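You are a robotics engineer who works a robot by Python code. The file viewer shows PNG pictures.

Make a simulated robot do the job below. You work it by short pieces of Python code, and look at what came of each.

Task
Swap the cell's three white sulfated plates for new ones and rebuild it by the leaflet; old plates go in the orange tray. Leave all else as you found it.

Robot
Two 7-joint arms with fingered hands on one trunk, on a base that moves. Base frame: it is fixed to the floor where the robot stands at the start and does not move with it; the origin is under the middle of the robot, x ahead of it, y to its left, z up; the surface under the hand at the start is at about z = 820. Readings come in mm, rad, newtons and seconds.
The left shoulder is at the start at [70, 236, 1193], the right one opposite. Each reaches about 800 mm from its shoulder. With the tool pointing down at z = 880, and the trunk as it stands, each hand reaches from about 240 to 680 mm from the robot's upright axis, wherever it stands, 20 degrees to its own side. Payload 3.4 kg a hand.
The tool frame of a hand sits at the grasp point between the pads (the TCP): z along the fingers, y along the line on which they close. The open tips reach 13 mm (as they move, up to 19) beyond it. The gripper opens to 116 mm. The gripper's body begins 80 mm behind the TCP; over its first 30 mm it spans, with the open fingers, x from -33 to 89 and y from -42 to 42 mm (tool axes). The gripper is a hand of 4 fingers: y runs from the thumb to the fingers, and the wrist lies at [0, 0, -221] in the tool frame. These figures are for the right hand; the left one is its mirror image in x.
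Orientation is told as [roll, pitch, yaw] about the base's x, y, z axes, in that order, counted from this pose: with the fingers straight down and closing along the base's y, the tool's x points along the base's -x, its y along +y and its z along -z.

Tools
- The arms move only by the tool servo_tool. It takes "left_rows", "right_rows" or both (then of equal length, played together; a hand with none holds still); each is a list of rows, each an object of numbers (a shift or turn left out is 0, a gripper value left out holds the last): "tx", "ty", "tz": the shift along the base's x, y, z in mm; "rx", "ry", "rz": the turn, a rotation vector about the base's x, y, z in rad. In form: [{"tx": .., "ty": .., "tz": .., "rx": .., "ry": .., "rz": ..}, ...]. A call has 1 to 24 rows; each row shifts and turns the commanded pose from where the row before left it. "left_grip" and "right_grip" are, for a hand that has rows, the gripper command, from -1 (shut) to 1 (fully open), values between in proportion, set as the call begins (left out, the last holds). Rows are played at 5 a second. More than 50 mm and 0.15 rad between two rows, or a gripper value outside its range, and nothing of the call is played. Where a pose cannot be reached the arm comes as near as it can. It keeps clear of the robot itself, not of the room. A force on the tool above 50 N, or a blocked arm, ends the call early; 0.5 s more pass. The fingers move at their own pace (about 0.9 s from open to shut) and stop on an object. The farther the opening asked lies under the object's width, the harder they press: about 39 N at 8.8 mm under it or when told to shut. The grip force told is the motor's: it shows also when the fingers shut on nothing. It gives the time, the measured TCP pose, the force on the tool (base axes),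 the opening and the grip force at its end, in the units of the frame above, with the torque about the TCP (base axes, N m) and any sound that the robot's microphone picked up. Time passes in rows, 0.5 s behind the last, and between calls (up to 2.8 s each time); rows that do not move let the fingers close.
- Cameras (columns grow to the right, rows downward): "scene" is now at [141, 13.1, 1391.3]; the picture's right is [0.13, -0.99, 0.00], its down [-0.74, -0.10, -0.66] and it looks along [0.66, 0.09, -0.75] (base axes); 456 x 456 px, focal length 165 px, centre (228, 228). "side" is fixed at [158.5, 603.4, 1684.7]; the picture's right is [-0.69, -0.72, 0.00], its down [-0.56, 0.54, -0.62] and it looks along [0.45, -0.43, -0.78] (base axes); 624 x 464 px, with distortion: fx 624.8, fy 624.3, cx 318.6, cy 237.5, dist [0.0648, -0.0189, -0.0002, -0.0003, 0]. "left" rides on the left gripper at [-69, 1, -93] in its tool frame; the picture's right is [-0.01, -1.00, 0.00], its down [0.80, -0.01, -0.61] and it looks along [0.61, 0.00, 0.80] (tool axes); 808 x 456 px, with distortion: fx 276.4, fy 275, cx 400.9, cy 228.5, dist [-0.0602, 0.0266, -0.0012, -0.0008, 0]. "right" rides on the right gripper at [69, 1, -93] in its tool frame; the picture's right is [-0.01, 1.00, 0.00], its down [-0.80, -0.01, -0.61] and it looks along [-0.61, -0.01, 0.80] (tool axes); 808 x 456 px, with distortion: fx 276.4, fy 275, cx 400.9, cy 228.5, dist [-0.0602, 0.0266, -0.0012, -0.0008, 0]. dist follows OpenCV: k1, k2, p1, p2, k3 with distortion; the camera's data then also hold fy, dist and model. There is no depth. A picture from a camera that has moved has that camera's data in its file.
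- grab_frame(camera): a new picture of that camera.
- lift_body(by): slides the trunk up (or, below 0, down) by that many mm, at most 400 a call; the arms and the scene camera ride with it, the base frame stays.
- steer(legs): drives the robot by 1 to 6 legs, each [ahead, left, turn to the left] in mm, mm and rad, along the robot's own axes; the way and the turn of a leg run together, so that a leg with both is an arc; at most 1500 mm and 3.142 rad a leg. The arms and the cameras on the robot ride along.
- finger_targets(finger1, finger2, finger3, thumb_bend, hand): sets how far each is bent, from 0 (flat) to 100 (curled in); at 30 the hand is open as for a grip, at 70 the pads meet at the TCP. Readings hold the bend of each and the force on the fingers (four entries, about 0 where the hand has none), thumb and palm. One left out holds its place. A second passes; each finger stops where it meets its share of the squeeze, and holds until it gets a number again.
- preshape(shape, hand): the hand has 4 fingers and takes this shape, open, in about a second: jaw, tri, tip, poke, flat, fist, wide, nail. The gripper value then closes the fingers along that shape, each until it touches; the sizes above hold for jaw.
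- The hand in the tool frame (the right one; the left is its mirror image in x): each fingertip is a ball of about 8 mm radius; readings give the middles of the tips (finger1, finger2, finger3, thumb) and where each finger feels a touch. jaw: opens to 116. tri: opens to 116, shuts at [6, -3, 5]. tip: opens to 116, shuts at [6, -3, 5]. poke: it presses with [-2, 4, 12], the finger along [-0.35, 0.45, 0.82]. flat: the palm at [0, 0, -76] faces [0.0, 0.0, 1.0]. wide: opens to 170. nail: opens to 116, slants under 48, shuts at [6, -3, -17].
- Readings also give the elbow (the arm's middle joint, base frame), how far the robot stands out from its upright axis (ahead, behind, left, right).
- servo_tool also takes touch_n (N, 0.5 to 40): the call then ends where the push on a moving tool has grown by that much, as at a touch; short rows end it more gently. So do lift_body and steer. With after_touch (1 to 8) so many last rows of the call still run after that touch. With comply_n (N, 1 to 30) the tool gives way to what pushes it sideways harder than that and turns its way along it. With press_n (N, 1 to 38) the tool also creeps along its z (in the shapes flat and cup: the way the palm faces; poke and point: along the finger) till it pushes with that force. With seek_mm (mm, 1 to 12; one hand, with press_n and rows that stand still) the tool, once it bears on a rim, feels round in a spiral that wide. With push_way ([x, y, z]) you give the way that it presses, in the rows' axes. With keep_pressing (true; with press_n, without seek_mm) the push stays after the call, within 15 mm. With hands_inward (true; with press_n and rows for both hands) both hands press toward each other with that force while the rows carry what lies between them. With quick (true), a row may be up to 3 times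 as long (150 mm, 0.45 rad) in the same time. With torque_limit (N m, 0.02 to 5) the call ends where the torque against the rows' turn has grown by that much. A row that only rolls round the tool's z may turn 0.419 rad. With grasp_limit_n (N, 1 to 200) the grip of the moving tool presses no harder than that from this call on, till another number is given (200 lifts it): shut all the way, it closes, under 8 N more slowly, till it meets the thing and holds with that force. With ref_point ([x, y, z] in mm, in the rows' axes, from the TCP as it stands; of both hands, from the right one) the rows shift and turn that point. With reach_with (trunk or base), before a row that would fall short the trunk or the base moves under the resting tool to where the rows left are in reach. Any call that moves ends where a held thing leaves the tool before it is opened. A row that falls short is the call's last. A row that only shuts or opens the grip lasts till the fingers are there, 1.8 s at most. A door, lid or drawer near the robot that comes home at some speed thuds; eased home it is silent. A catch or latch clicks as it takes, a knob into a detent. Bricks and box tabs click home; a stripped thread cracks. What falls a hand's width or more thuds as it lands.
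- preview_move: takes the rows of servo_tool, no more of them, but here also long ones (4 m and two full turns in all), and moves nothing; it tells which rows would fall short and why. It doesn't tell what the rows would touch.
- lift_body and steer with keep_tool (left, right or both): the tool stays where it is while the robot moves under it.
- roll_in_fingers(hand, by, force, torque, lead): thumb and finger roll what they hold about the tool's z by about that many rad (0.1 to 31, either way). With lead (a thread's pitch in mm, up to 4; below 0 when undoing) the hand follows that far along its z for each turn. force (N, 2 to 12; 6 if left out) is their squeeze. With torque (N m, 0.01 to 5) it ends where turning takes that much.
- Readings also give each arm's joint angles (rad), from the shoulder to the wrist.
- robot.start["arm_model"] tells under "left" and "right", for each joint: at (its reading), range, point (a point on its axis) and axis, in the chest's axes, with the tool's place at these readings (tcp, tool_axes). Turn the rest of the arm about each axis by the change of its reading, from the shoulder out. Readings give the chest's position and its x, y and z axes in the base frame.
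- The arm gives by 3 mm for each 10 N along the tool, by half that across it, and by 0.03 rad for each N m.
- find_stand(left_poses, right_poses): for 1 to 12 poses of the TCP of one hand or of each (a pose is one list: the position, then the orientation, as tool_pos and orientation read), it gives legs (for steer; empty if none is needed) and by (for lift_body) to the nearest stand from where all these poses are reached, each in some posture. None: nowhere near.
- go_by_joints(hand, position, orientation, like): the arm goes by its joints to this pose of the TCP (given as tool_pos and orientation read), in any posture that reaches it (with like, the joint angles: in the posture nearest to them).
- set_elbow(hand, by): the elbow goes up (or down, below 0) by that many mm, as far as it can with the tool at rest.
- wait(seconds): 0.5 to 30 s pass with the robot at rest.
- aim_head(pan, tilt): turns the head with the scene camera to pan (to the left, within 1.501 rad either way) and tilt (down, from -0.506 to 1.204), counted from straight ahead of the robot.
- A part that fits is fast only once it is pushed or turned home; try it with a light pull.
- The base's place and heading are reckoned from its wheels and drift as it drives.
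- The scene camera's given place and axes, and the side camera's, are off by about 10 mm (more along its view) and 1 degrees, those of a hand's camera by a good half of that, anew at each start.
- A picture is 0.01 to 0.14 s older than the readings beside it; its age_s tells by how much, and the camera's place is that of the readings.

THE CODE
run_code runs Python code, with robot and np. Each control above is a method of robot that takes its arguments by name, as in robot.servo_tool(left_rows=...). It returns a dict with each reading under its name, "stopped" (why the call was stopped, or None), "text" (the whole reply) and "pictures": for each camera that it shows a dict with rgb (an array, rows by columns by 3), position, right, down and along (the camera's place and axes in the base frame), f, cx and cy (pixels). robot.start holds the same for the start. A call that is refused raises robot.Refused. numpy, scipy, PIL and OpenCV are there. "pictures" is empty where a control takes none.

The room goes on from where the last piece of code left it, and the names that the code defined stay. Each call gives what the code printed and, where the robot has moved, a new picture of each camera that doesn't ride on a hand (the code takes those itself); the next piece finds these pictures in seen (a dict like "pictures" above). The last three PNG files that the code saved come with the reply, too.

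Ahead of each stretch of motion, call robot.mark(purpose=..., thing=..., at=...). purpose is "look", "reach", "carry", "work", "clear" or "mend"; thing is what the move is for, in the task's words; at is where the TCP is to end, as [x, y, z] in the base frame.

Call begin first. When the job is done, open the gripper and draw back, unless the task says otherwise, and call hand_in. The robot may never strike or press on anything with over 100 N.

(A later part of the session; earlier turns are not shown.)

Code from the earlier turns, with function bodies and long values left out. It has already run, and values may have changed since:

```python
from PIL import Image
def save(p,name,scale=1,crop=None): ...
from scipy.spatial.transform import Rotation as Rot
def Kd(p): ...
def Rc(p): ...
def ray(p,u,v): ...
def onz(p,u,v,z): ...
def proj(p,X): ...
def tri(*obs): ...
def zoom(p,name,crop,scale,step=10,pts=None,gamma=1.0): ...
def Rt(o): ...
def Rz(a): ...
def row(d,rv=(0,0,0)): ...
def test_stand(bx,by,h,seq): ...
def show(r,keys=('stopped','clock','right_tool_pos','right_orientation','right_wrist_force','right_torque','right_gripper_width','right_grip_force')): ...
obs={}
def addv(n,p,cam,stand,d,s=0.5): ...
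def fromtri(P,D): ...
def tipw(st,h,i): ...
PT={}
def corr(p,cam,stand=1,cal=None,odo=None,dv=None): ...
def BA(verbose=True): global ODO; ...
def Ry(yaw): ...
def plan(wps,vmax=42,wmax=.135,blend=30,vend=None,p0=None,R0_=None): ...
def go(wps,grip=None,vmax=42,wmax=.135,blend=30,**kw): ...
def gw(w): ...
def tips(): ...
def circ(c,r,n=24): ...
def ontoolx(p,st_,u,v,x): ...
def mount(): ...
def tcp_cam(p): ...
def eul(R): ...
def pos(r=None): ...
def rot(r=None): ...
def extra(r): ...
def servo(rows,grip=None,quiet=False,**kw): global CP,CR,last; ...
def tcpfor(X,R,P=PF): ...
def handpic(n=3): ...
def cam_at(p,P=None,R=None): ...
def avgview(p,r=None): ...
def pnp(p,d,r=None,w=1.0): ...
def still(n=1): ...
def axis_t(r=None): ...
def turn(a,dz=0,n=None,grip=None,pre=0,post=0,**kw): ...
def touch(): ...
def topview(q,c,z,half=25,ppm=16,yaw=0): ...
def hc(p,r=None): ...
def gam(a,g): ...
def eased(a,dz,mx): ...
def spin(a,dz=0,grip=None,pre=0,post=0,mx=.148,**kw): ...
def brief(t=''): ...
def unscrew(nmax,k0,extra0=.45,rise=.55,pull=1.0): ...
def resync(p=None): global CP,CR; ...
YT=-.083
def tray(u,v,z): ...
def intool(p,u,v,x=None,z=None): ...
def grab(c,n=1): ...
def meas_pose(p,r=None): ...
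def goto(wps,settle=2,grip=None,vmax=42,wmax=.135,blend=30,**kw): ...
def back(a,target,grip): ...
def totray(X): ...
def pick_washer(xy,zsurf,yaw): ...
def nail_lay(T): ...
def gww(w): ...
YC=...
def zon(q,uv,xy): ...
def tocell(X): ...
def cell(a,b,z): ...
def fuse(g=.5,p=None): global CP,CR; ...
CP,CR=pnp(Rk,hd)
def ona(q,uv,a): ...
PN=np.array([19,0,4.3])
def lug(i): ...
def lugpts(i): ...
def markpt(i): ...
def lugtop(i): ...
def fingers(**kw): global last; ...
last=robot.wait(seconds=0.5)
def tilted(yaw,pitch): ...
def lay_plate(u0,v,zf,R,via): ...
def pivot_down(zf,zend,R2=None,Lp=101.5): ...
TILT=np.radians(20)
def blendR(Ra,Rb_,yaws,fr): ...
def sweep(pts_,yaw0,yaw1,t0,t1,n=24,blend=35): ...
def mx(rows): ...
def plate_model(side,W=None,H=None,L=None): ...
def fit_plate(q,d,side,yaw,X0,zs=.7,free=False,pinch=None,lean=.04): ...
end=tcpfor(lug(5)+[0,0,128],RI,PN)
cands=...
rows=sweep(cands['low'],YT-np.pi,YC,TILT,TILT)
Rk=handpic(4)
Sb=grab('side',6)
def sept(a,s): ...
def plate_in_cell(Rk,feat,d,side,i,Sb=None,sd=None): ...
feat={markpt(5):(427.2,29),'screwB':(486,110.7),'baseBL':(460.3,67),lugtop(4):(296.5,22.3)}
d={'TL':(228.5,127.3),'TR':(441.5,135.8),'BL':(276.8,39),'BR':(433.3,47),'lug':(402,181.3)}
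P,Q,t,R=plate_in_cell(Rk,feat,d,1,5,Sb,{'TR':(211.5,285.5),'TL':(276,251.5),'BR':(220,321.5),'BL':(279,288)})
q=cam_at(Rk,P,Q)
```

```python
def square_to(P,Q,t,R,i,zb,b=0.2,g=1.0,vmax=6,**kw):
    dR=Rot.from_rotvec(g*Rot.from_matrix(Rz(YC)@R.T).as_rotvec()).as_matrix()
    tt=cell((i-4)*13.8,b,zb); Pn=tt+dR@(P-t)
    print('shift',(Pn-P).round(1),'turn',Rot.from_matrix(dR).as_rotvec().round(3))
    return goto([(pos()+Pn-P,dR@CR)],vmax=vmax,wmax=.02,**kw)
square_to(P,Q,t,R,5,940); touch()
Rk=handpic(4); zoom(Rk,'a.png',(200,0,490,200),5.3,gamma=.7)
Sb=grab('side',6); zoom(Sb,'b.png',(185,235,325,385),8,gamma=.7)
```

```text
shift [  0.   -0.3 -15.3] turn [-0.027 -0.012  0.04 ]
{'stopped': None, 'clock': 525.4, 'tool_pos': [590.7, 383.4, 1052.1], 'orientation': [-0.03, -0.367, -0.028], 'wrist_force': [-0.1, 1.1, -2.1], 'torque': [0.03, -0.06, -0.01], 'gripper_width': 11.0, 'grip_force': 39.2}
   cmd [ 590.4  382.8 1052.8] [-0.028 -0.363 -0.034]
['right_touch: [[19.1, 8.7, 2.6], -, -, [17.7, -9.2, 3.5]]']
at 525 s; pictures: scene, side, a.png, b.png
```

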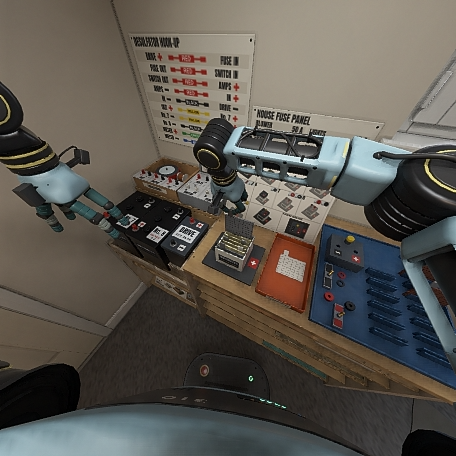

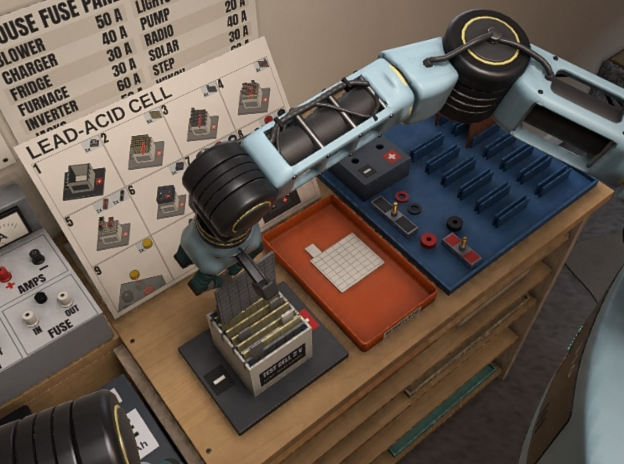

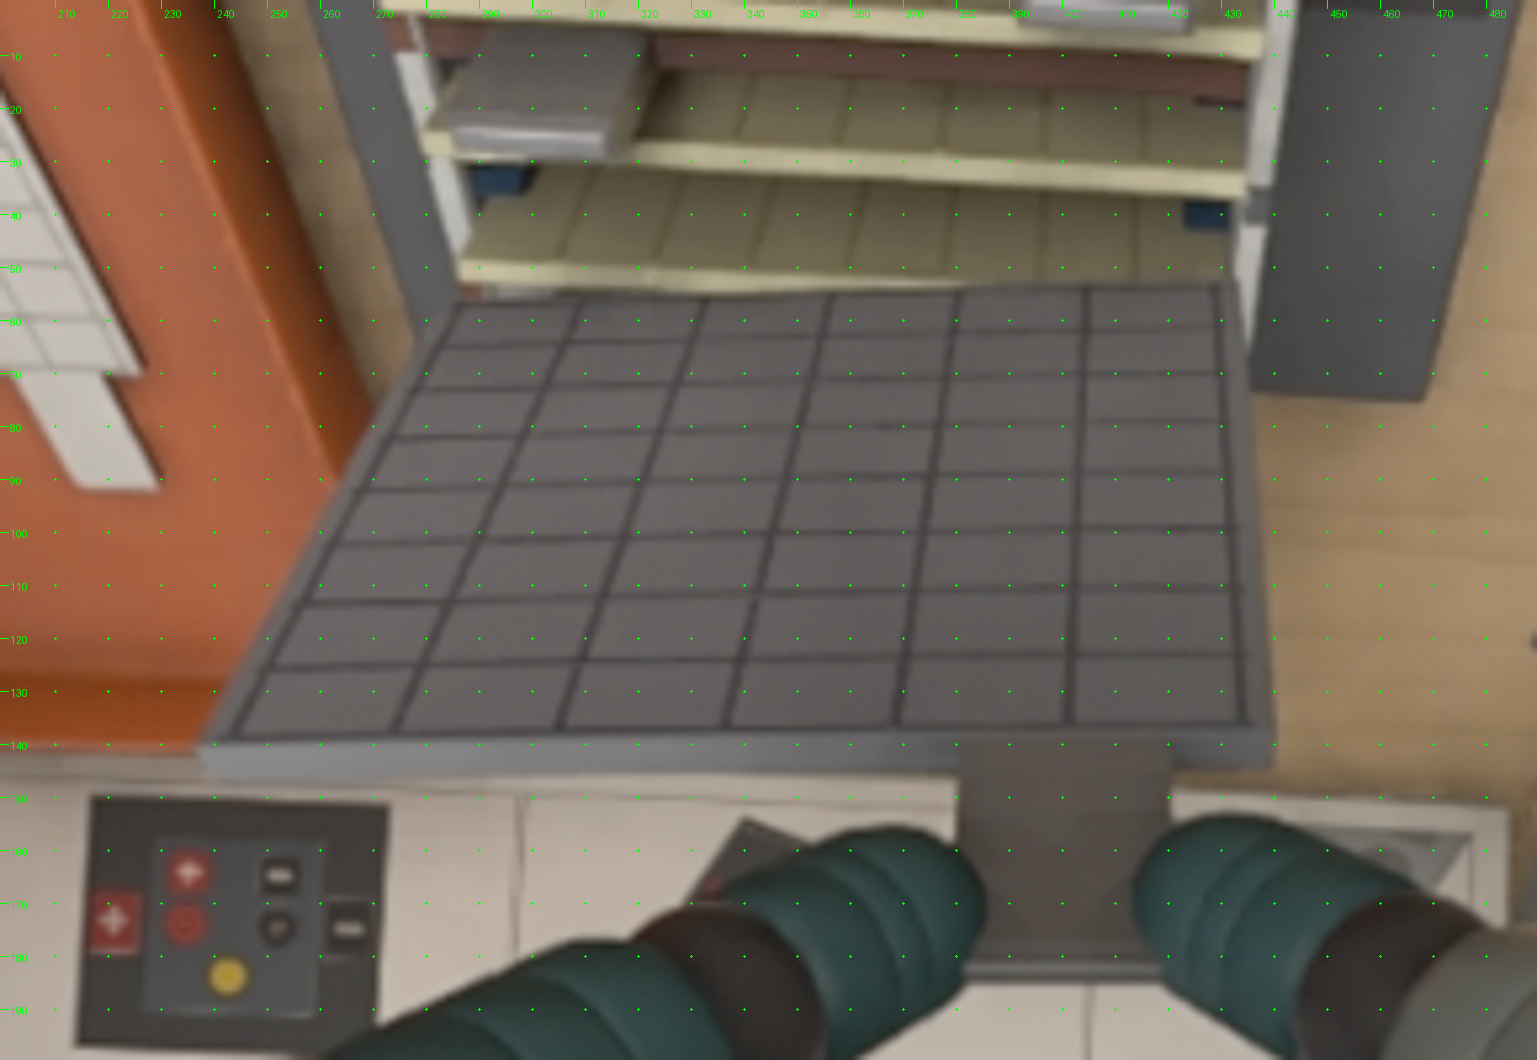

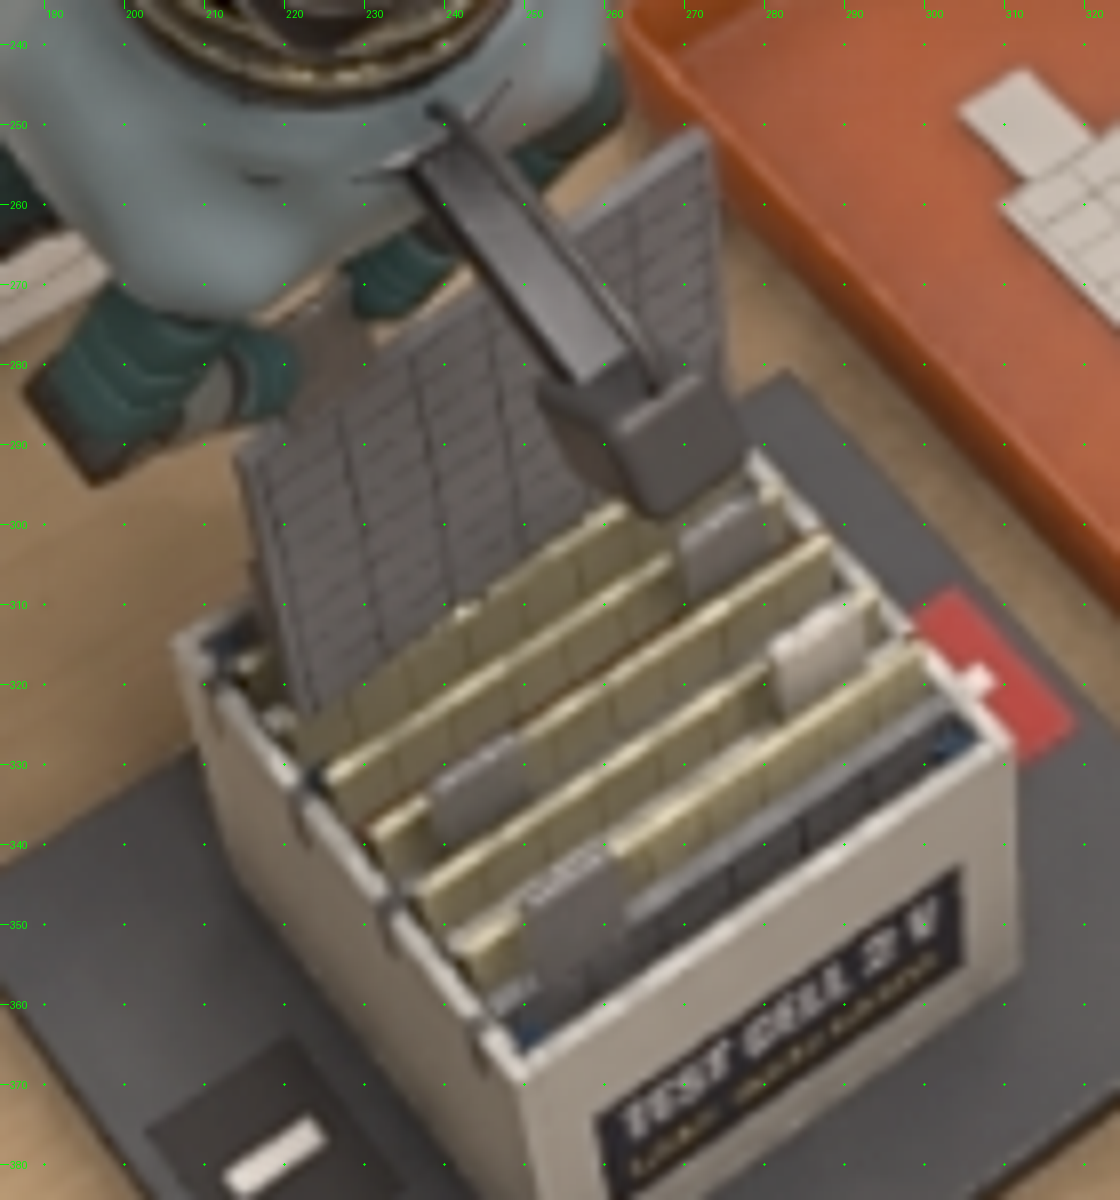

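```python
ims=[Rk['rgb'][20:200,210:460]]
for k in range(3):
    last=robot.wait(seconds=.5); p=handpic(1); ims.append(p['rgb'][20:200,210:460]); touch(); print(last['clock'],last['right_torque'],last['right_finger forces'])
Image.fromarray(gam(np.vstack([np.hstack(ims[:2]),np.hstack(ims[2:])]),.7)).resize((1500,1080),Image.BICUBIC).save('a.png')
feat={markpt(5):(436.3,38.3),'baseBL':(468.3,75.3),lugtop(4):(300,25.3),sept(6.9,1):(434.7,34),sept(6.9,-1):(279.7,26),sept(20.7,-1):(286.3,50.3)}
d={'TL':(236.5,140),'TR':(440,137.7),'BL':(282.7,56.7),'BR':(433,52.7),'lug':(400,182.3)}
P,Q,t,R=plate_in_cell(Rk,feat,d,1,5,Sb,{'TR':(214,291.7),'TL':(273.5,251),'BR':(222.5,325)})
```

```text
['right_touch: [[19.6, 9.9, 3.2], -, -, [17.6, -9.4, 3.0]]']
525.9 [0.08, -0.02, 0.01] [37.0, 0.0, 0.0, 0.0, 37.0, 0.0]
['right_touch: [[19.2, 9.5, 2.9], -, -, [18.1, -8.4, 2.4]]']
526.4 [0.07, -0.03, -0.01] [37.2, 0.0, 0.0, 0.1, 37.1, 0.0]
['right_touch: [[18.4, 9.1, 3.2], -, -, [18.8, -9.3, 2.6]]']
526.9 [0.07, -0.07, 0.0] [37.1, 0.0, 0.1, 0.0, 37.2, 0.0]
pnp shift [-0.5057 -0.0892  0.2498 -0.0006  0.0006  0.0003] res 0.5
fit [577.78  353.67  941.16    0.001  -0.028   0.07 ] res [-0.3  0.3  0.2  0.1  0.5 -0.3 -0.4  0.1 -0.  -0.2]
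bottom mid (cell) [ 20.1  -0.4 941.2] slot a 13.8 roll,lean,yaw [ 0.001 -0.028  0.07 ] lug [  15.    29.2 1048.6] pinch [  15.    28.9 1041.9]
side res {'TR': [1.8, 0.8], 'TL': [0.5, 0.9], 'BR': [0.3, -0.2]}
at 527 s; pictures: scene, side, a.png
```

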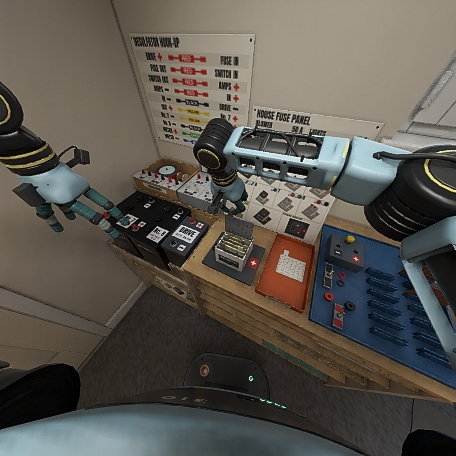

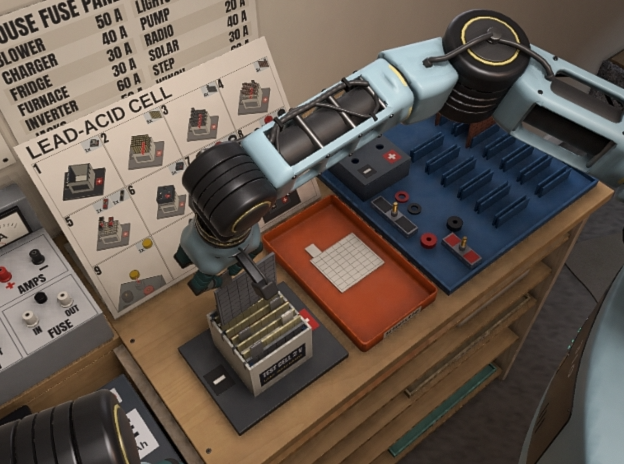

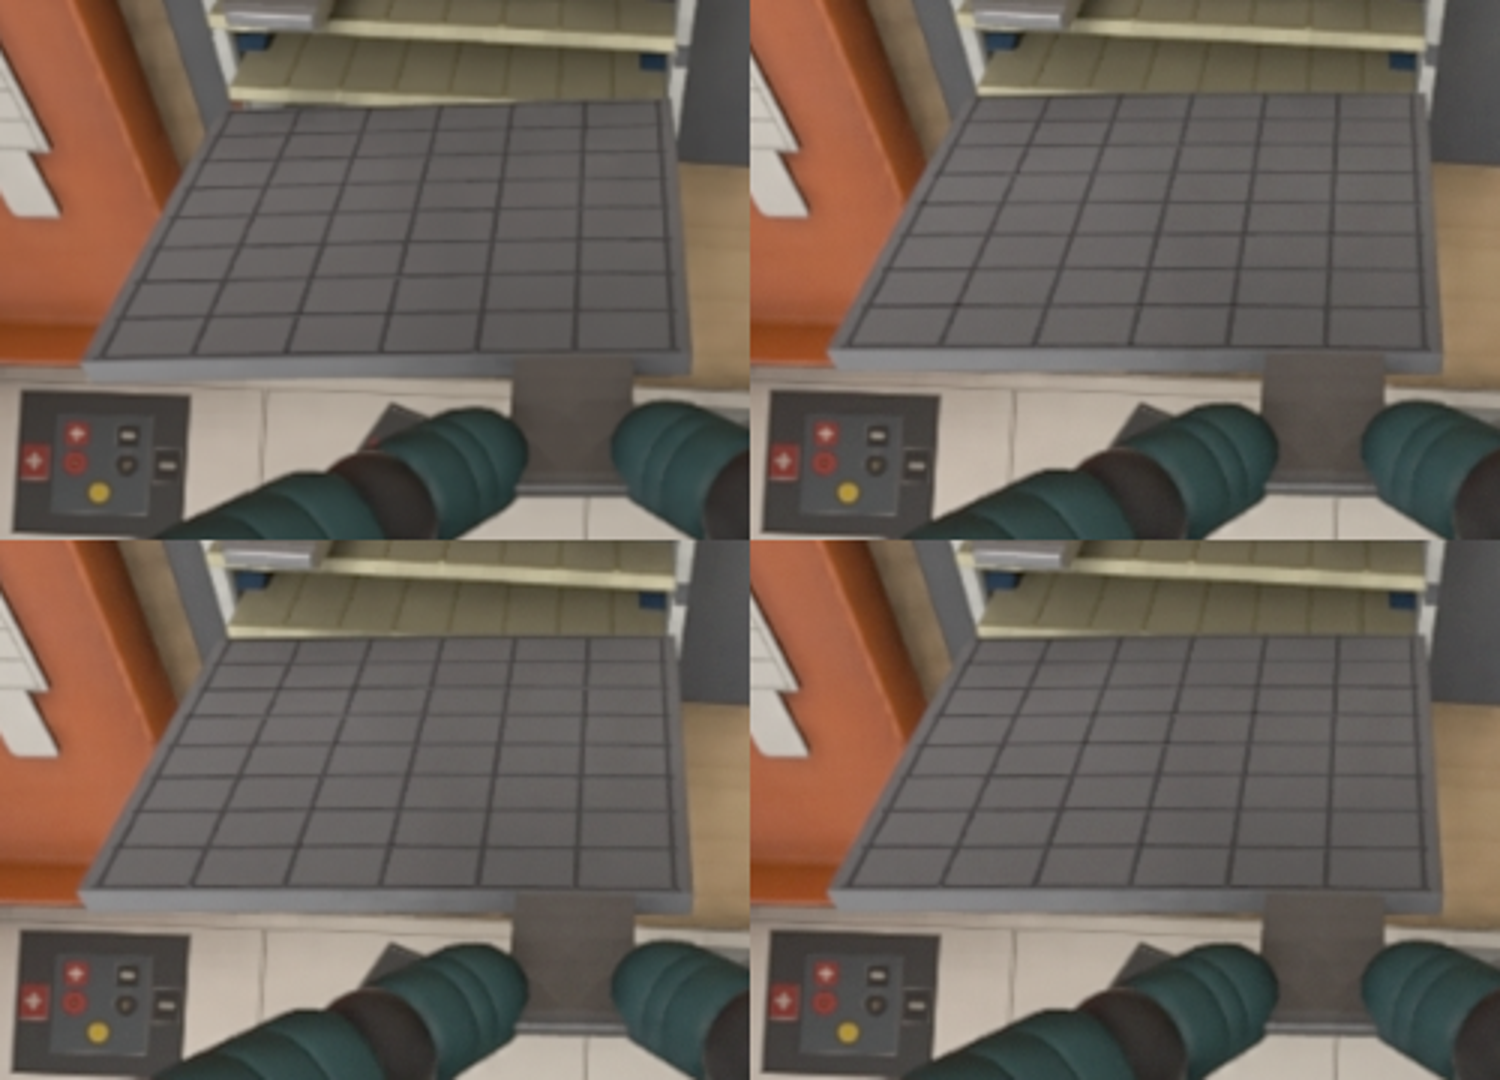

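```python
Rk=handpic(4); zoom(Rk,'a.png',(200,0,490,200),5.3,gamma=.7)
Sb=grab('side',6); zoom(Sb,'b.png',(185,235,325,385),8,gamma=.7)
```

```text
at 527 s; pictures: a.png, b.png
```

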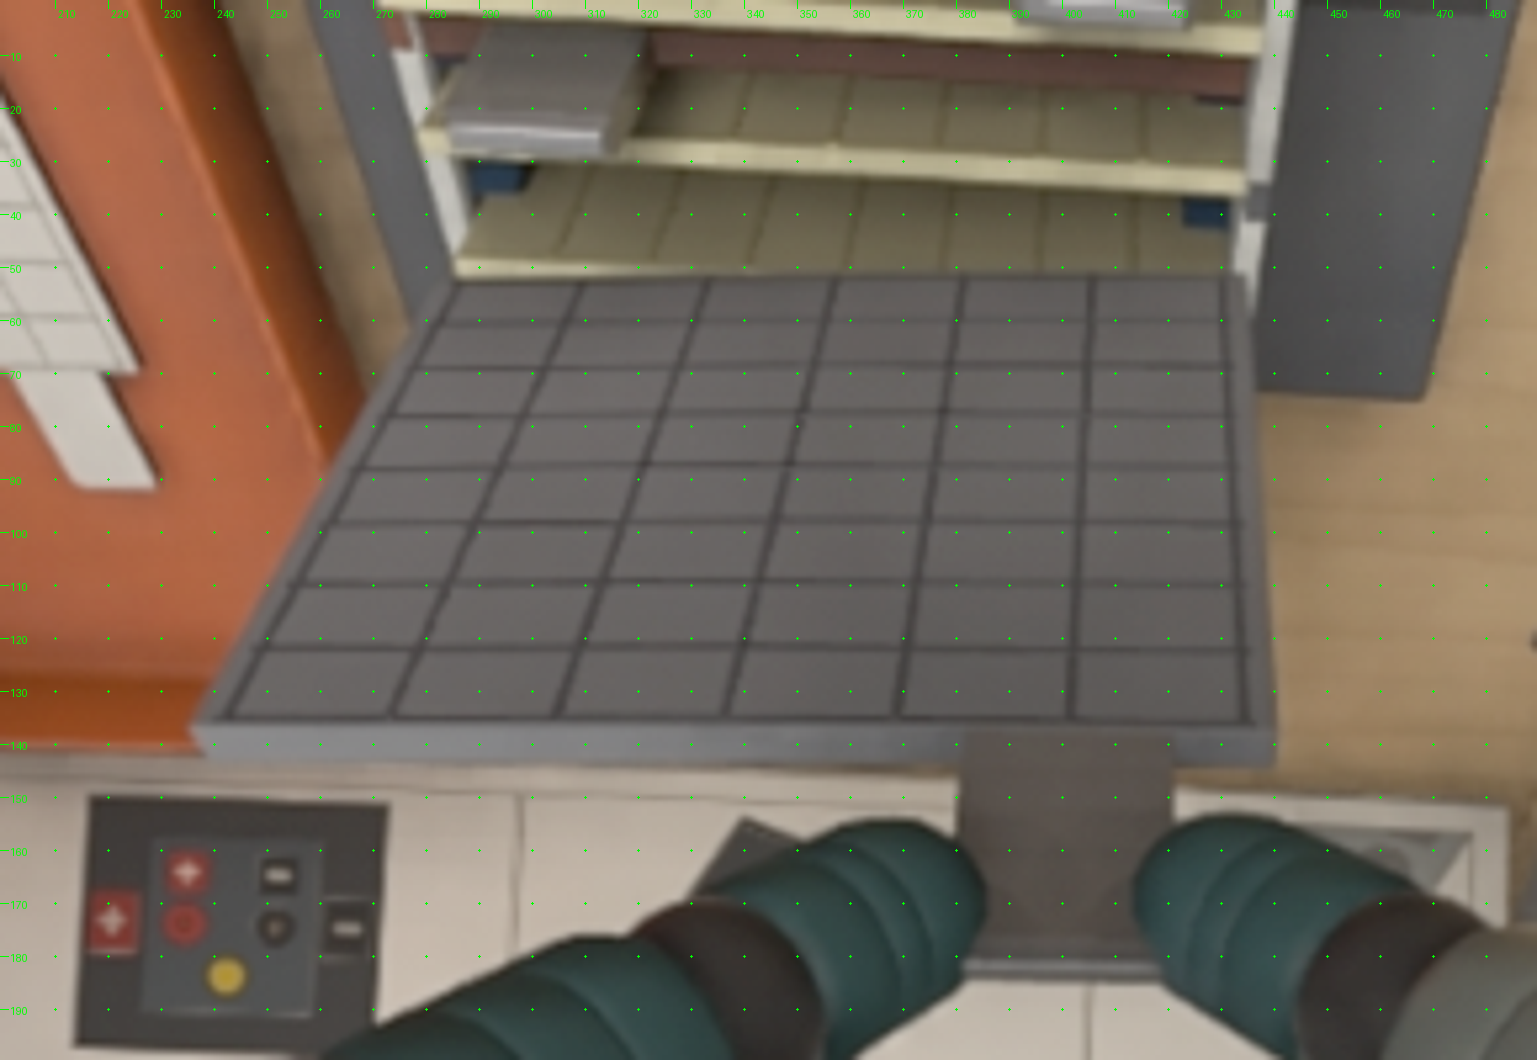

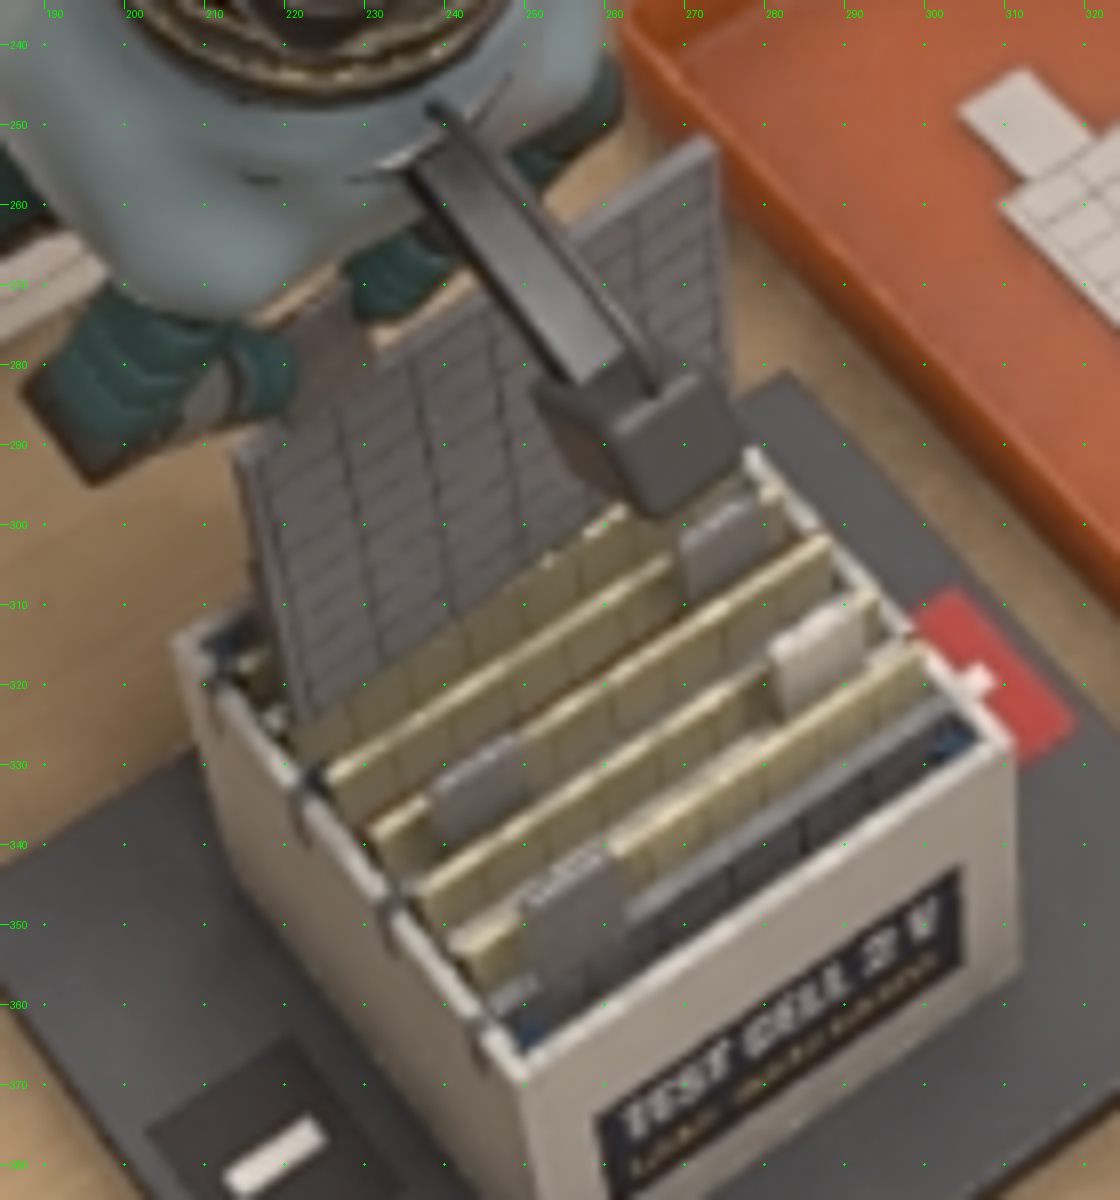

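```python
feat={markpt(5):(436.1,37.8),'baseBL':(468.2,75.2),lugtop(4):(299.5,25),sept(6.9,1):(434.7,33.7),sept(6.9,-1):(279,25.7),sept(20.7,-1):(285.5,50)}
d={'TL':(235,136.3),'TR':(440.5,137),'BL':(283,52),'BR':(434,51.2),'lug':(400.2,182)}
P,Q,t,R=plate_in_cell(Rk,feat,d,1,5,Sb,{'TR':(213.7,291.7),'TL':(274.3,252.5),'BR':(222,325.5)})
square_to(P,Q,t,R,5,938,settle=7,vmax=2); touch()
Rk=handpic(4); zoom(Rk,'a.png',(200,0,490,200),5.3,gamma=.7)
Sb=grab('side',6); zoom(Sb,'b.png',(185,235,325,385),8,gamma=.7)
```

```text
pnp shift [-0.21    0.0193 -0.0791 -0.0004  0.0005  0.0003] res 0.4
fit [576.379 354.537 940.612   0.008  -0.02    0.054] res [-0.   0.2  0.3  0.4  0.  -0.2 -0.1  0.  -0.2 -0.5]
bottom mid (cell) [ 18.6   0.3 940.6] slot a 13.8 roll,lean,yaw [ 0.008 -0.02   0.054] lug [  15.    29.4 1048.3] pinch [  15.3   29.  1041.6]
side res {'TR': [1.9, 1.0], 'TL': [0.2, 0.6], 'BR': [0.6, 0.0]}
shift [-1.1  0.1 -3.1] turn [-0.007  0.02  -0.054]
{'stopped': None, 'clock': 529.3, 'tool_pos': [589.6, 383.6, 1048.2], 'orientation': [-0.036, -0.351, -0.08], 'wrist_force': [-0.6, 0.8, -1.8], 'torque': [0.06, -0.04, 0.0], 'gripper_width': 11.0, 'grip_force': 38.9}
   cmd [ 589.3  382.9 1049.6] [-0.036 -0.343 -0.085]
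['right_touch: [[19.7, 8.6, 2.9], -, -, [18.3, -9.6, 3.7]]']
at 529 s; pictures: scene, side, a.png, b.png
```

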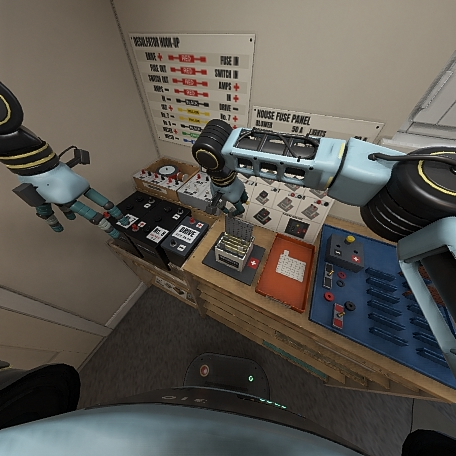

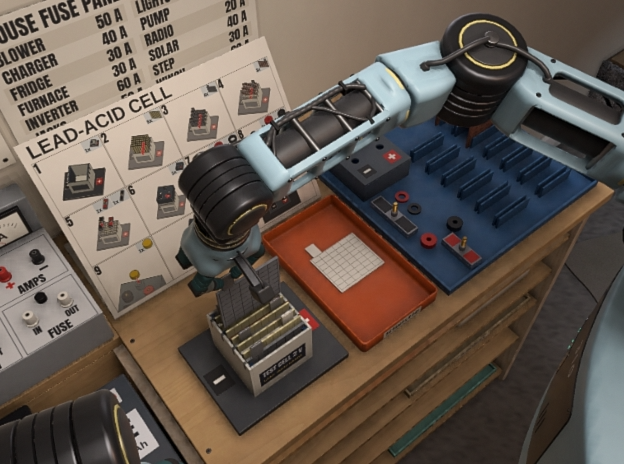

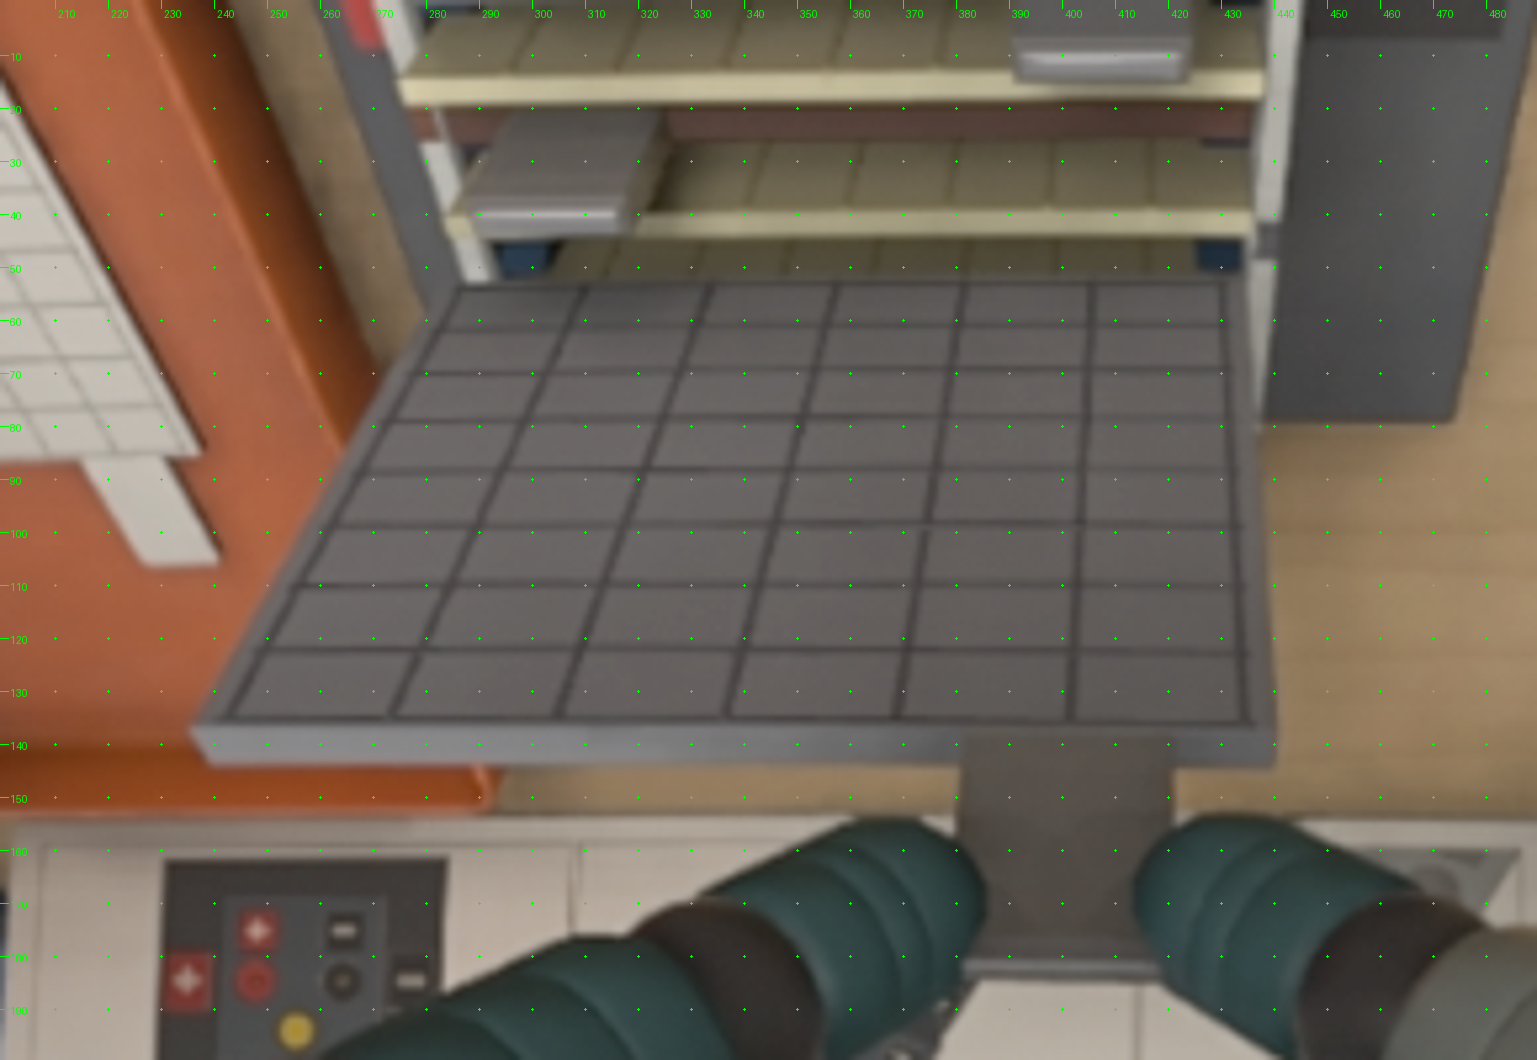

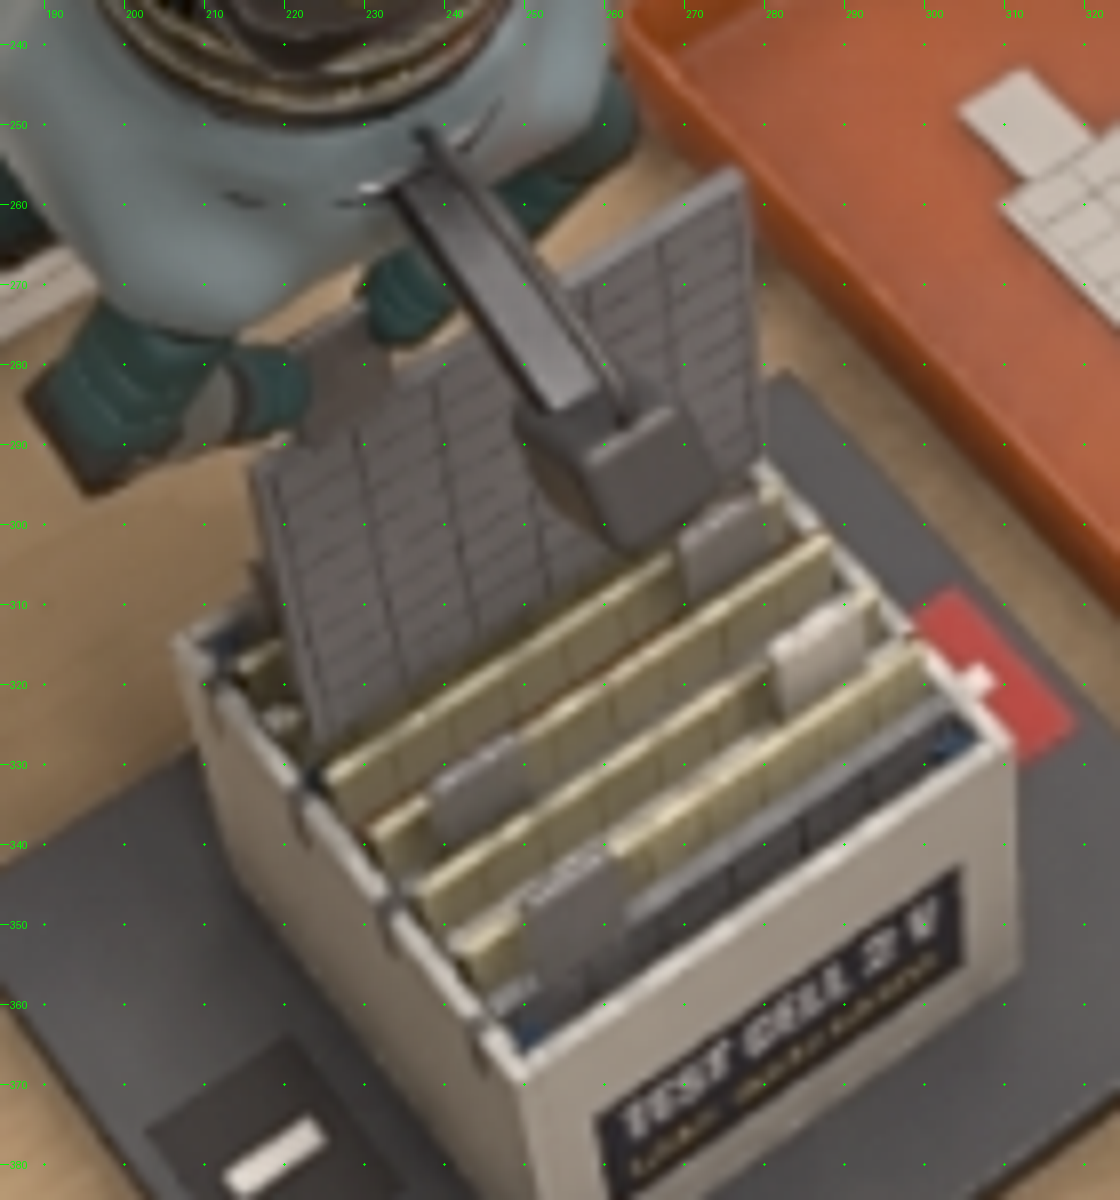

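```python
feat={markpt(5):(438.6,45),'baseBL':(474,79.2),lugtop(4):(302.3,40),lugtop(3):(407.5,10.3),sept(6.9,1):(436,41.3),sept(6.9,-1):(283.5,42),sept(-6.9,1):(438,15.5),sept(-6.9,-1):(275.3,16.8)}
d={'TL':(235,136.7),'TR':(440.5,137),'BL':(283.3,52.3),'BR':(434,51.5),'lug':(400.2,182)}
P,Q,t,R=plate_in_cell(Rk,feat,d,1,5,Sb,{'TR':(215.7,293),'TL':(277.5,256.3),'BR':(224.5,327.5)})
dd=cell(13.8,.2,0)-t; dd[2]=0; print(dd)
rows=[row(dd*.5+[0,0,-2]),row(dd*.5+[0,0,-3])]+[row([0,0,-3])]*14
servo(rows,touch_n=2.5,quiet=True); brief('in'); print(last['right_torque']); touch()
Rk=handpic(2); zoom(Rk,'a.png',(200,0,490,200),5.3,gamma=.7)
```

```text
pnp shift [ 0.0619 -1.2408  0.264  -0.0009  0.0005 -0.0001] res 0.8
fit [571.249 353.537 937.347   0.001  -0.005   0.001] res [ 0.1  0.1  0.3  0.5 -0.1 -0.  -0.1 -0.1 -0.2 -0.4]
bottom mid (cell) [ 13.6  -1.1 937.3] slot a 13.8 roll,lean,yaw [ 0.001 -0.005  0.001] lug [  13.    28.8 1044.9] pinch [  13.3   28.4 1038.1]
side res {'TR': [1.3, 1.7], 'TL': [0.5, 0.9], 'BR': [0.2, 0.1]}
[0.28855748 1.25796165 0.        ]
in None t 533.1 p [591.7, 384.8, 1002.5] yaw -0.078 F [-0.4, -1.1, -0.8] T 0.012 ff [36.5, 0.1, 0.0, 0.1] w 10.9 cz 1002.6
[-0.01, -0.04, -0.01]
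['right_touch: [[18.7, 8.7, 2.3], -, -, [17.5, -9.3, 3.3]]']
at 533 s; pictures: scene, side, a.png
```

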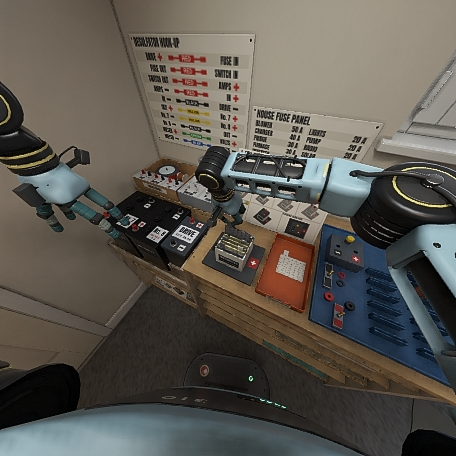

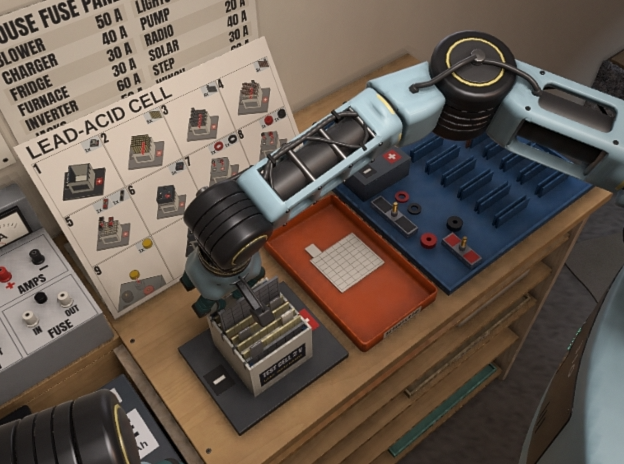

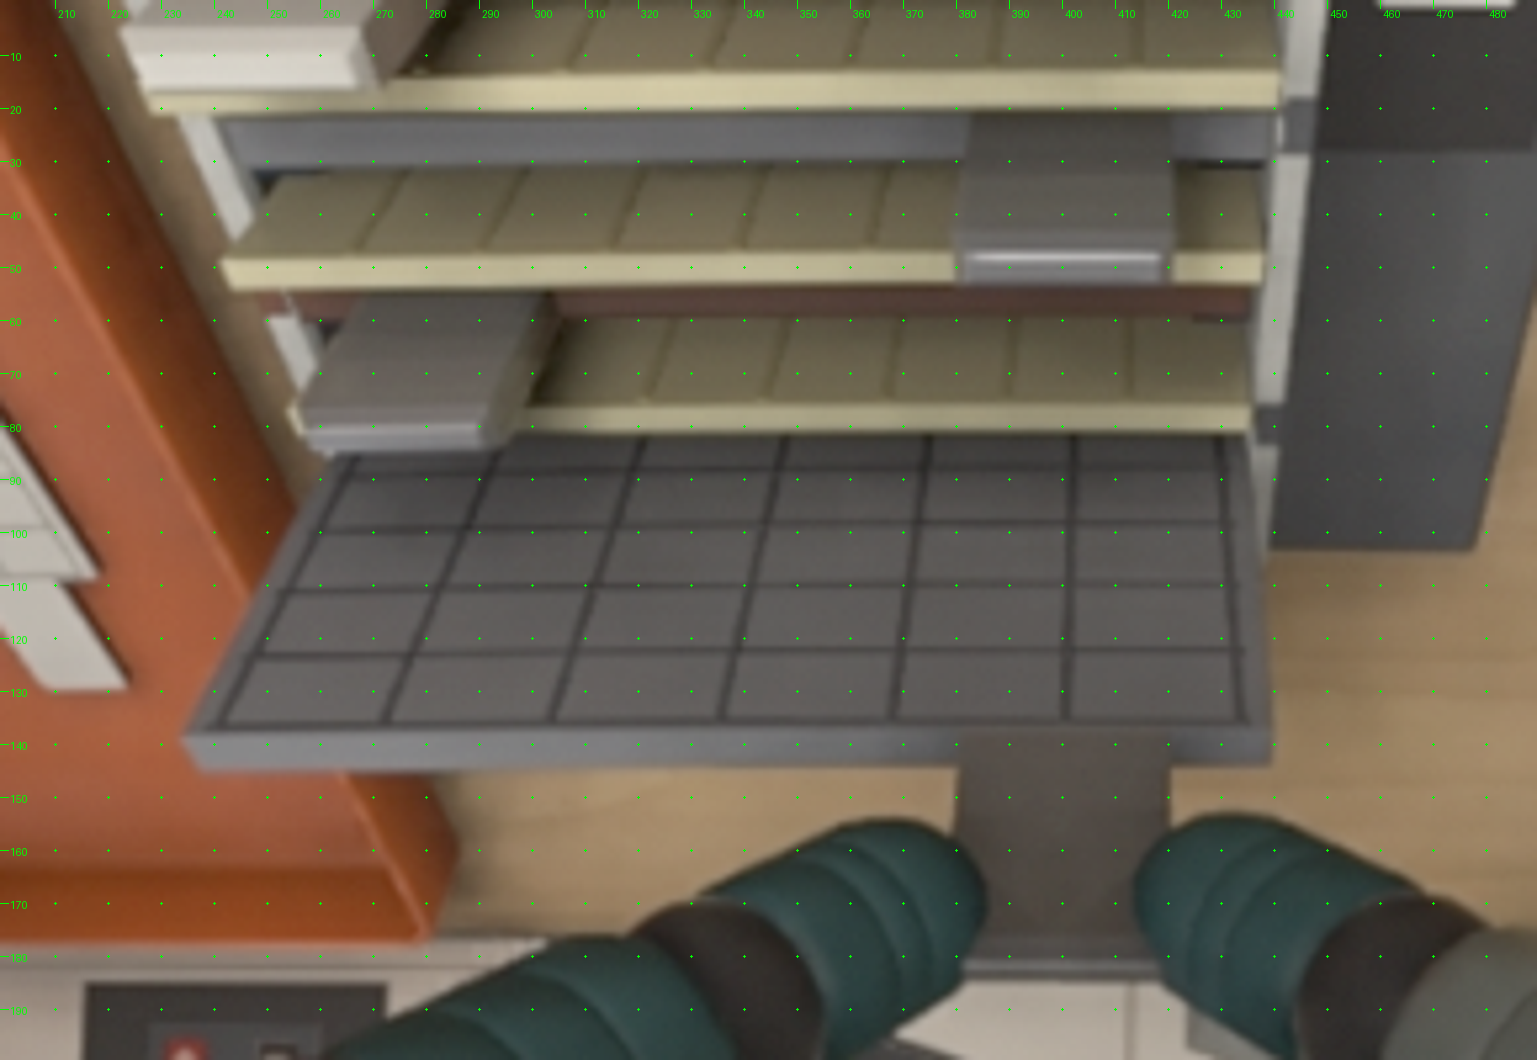

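```python
rows=[row([-.2,-.4,-3]),row([-.2,-.4,-5])]+[row([0,0,-5])]*7+[row([0,0,-2])]*6
servo(rows,touch_n=5,quiet=True); brief('home'); touch(); print('pinch z',(pos(last)+rot(last)@PN)[2])
Rk=handpic(2); zoom(Rk,'a.png',(200,0,490,260),5.3,gamma=.7)
```

```text
["stopped in row 15 (right hand): the force on the tool changed by as much as was asked; the commanded pose now lies on the row's line, as far along as the tool got"]
home stopped in row 15 (right hand): the force on the tool changed by as much as was asked; the commanded pose now lies on the row's line, as far along as the tool got t 536.8 p [590.9, 384.1, 952.2] yaw -0.08 F [0.9, -0.3, -0.6] T -0.006 ff [37.5, 0.0, 0.0, 0.0] w 11.0 cz 952.2
['right_touch: [[19.2, 9.0, 3.3], -, -, [18.6, -9.6, 2.7]]']
pinch z 941.6646360280172
at 537 s; pictures: scene, side, a.png
```

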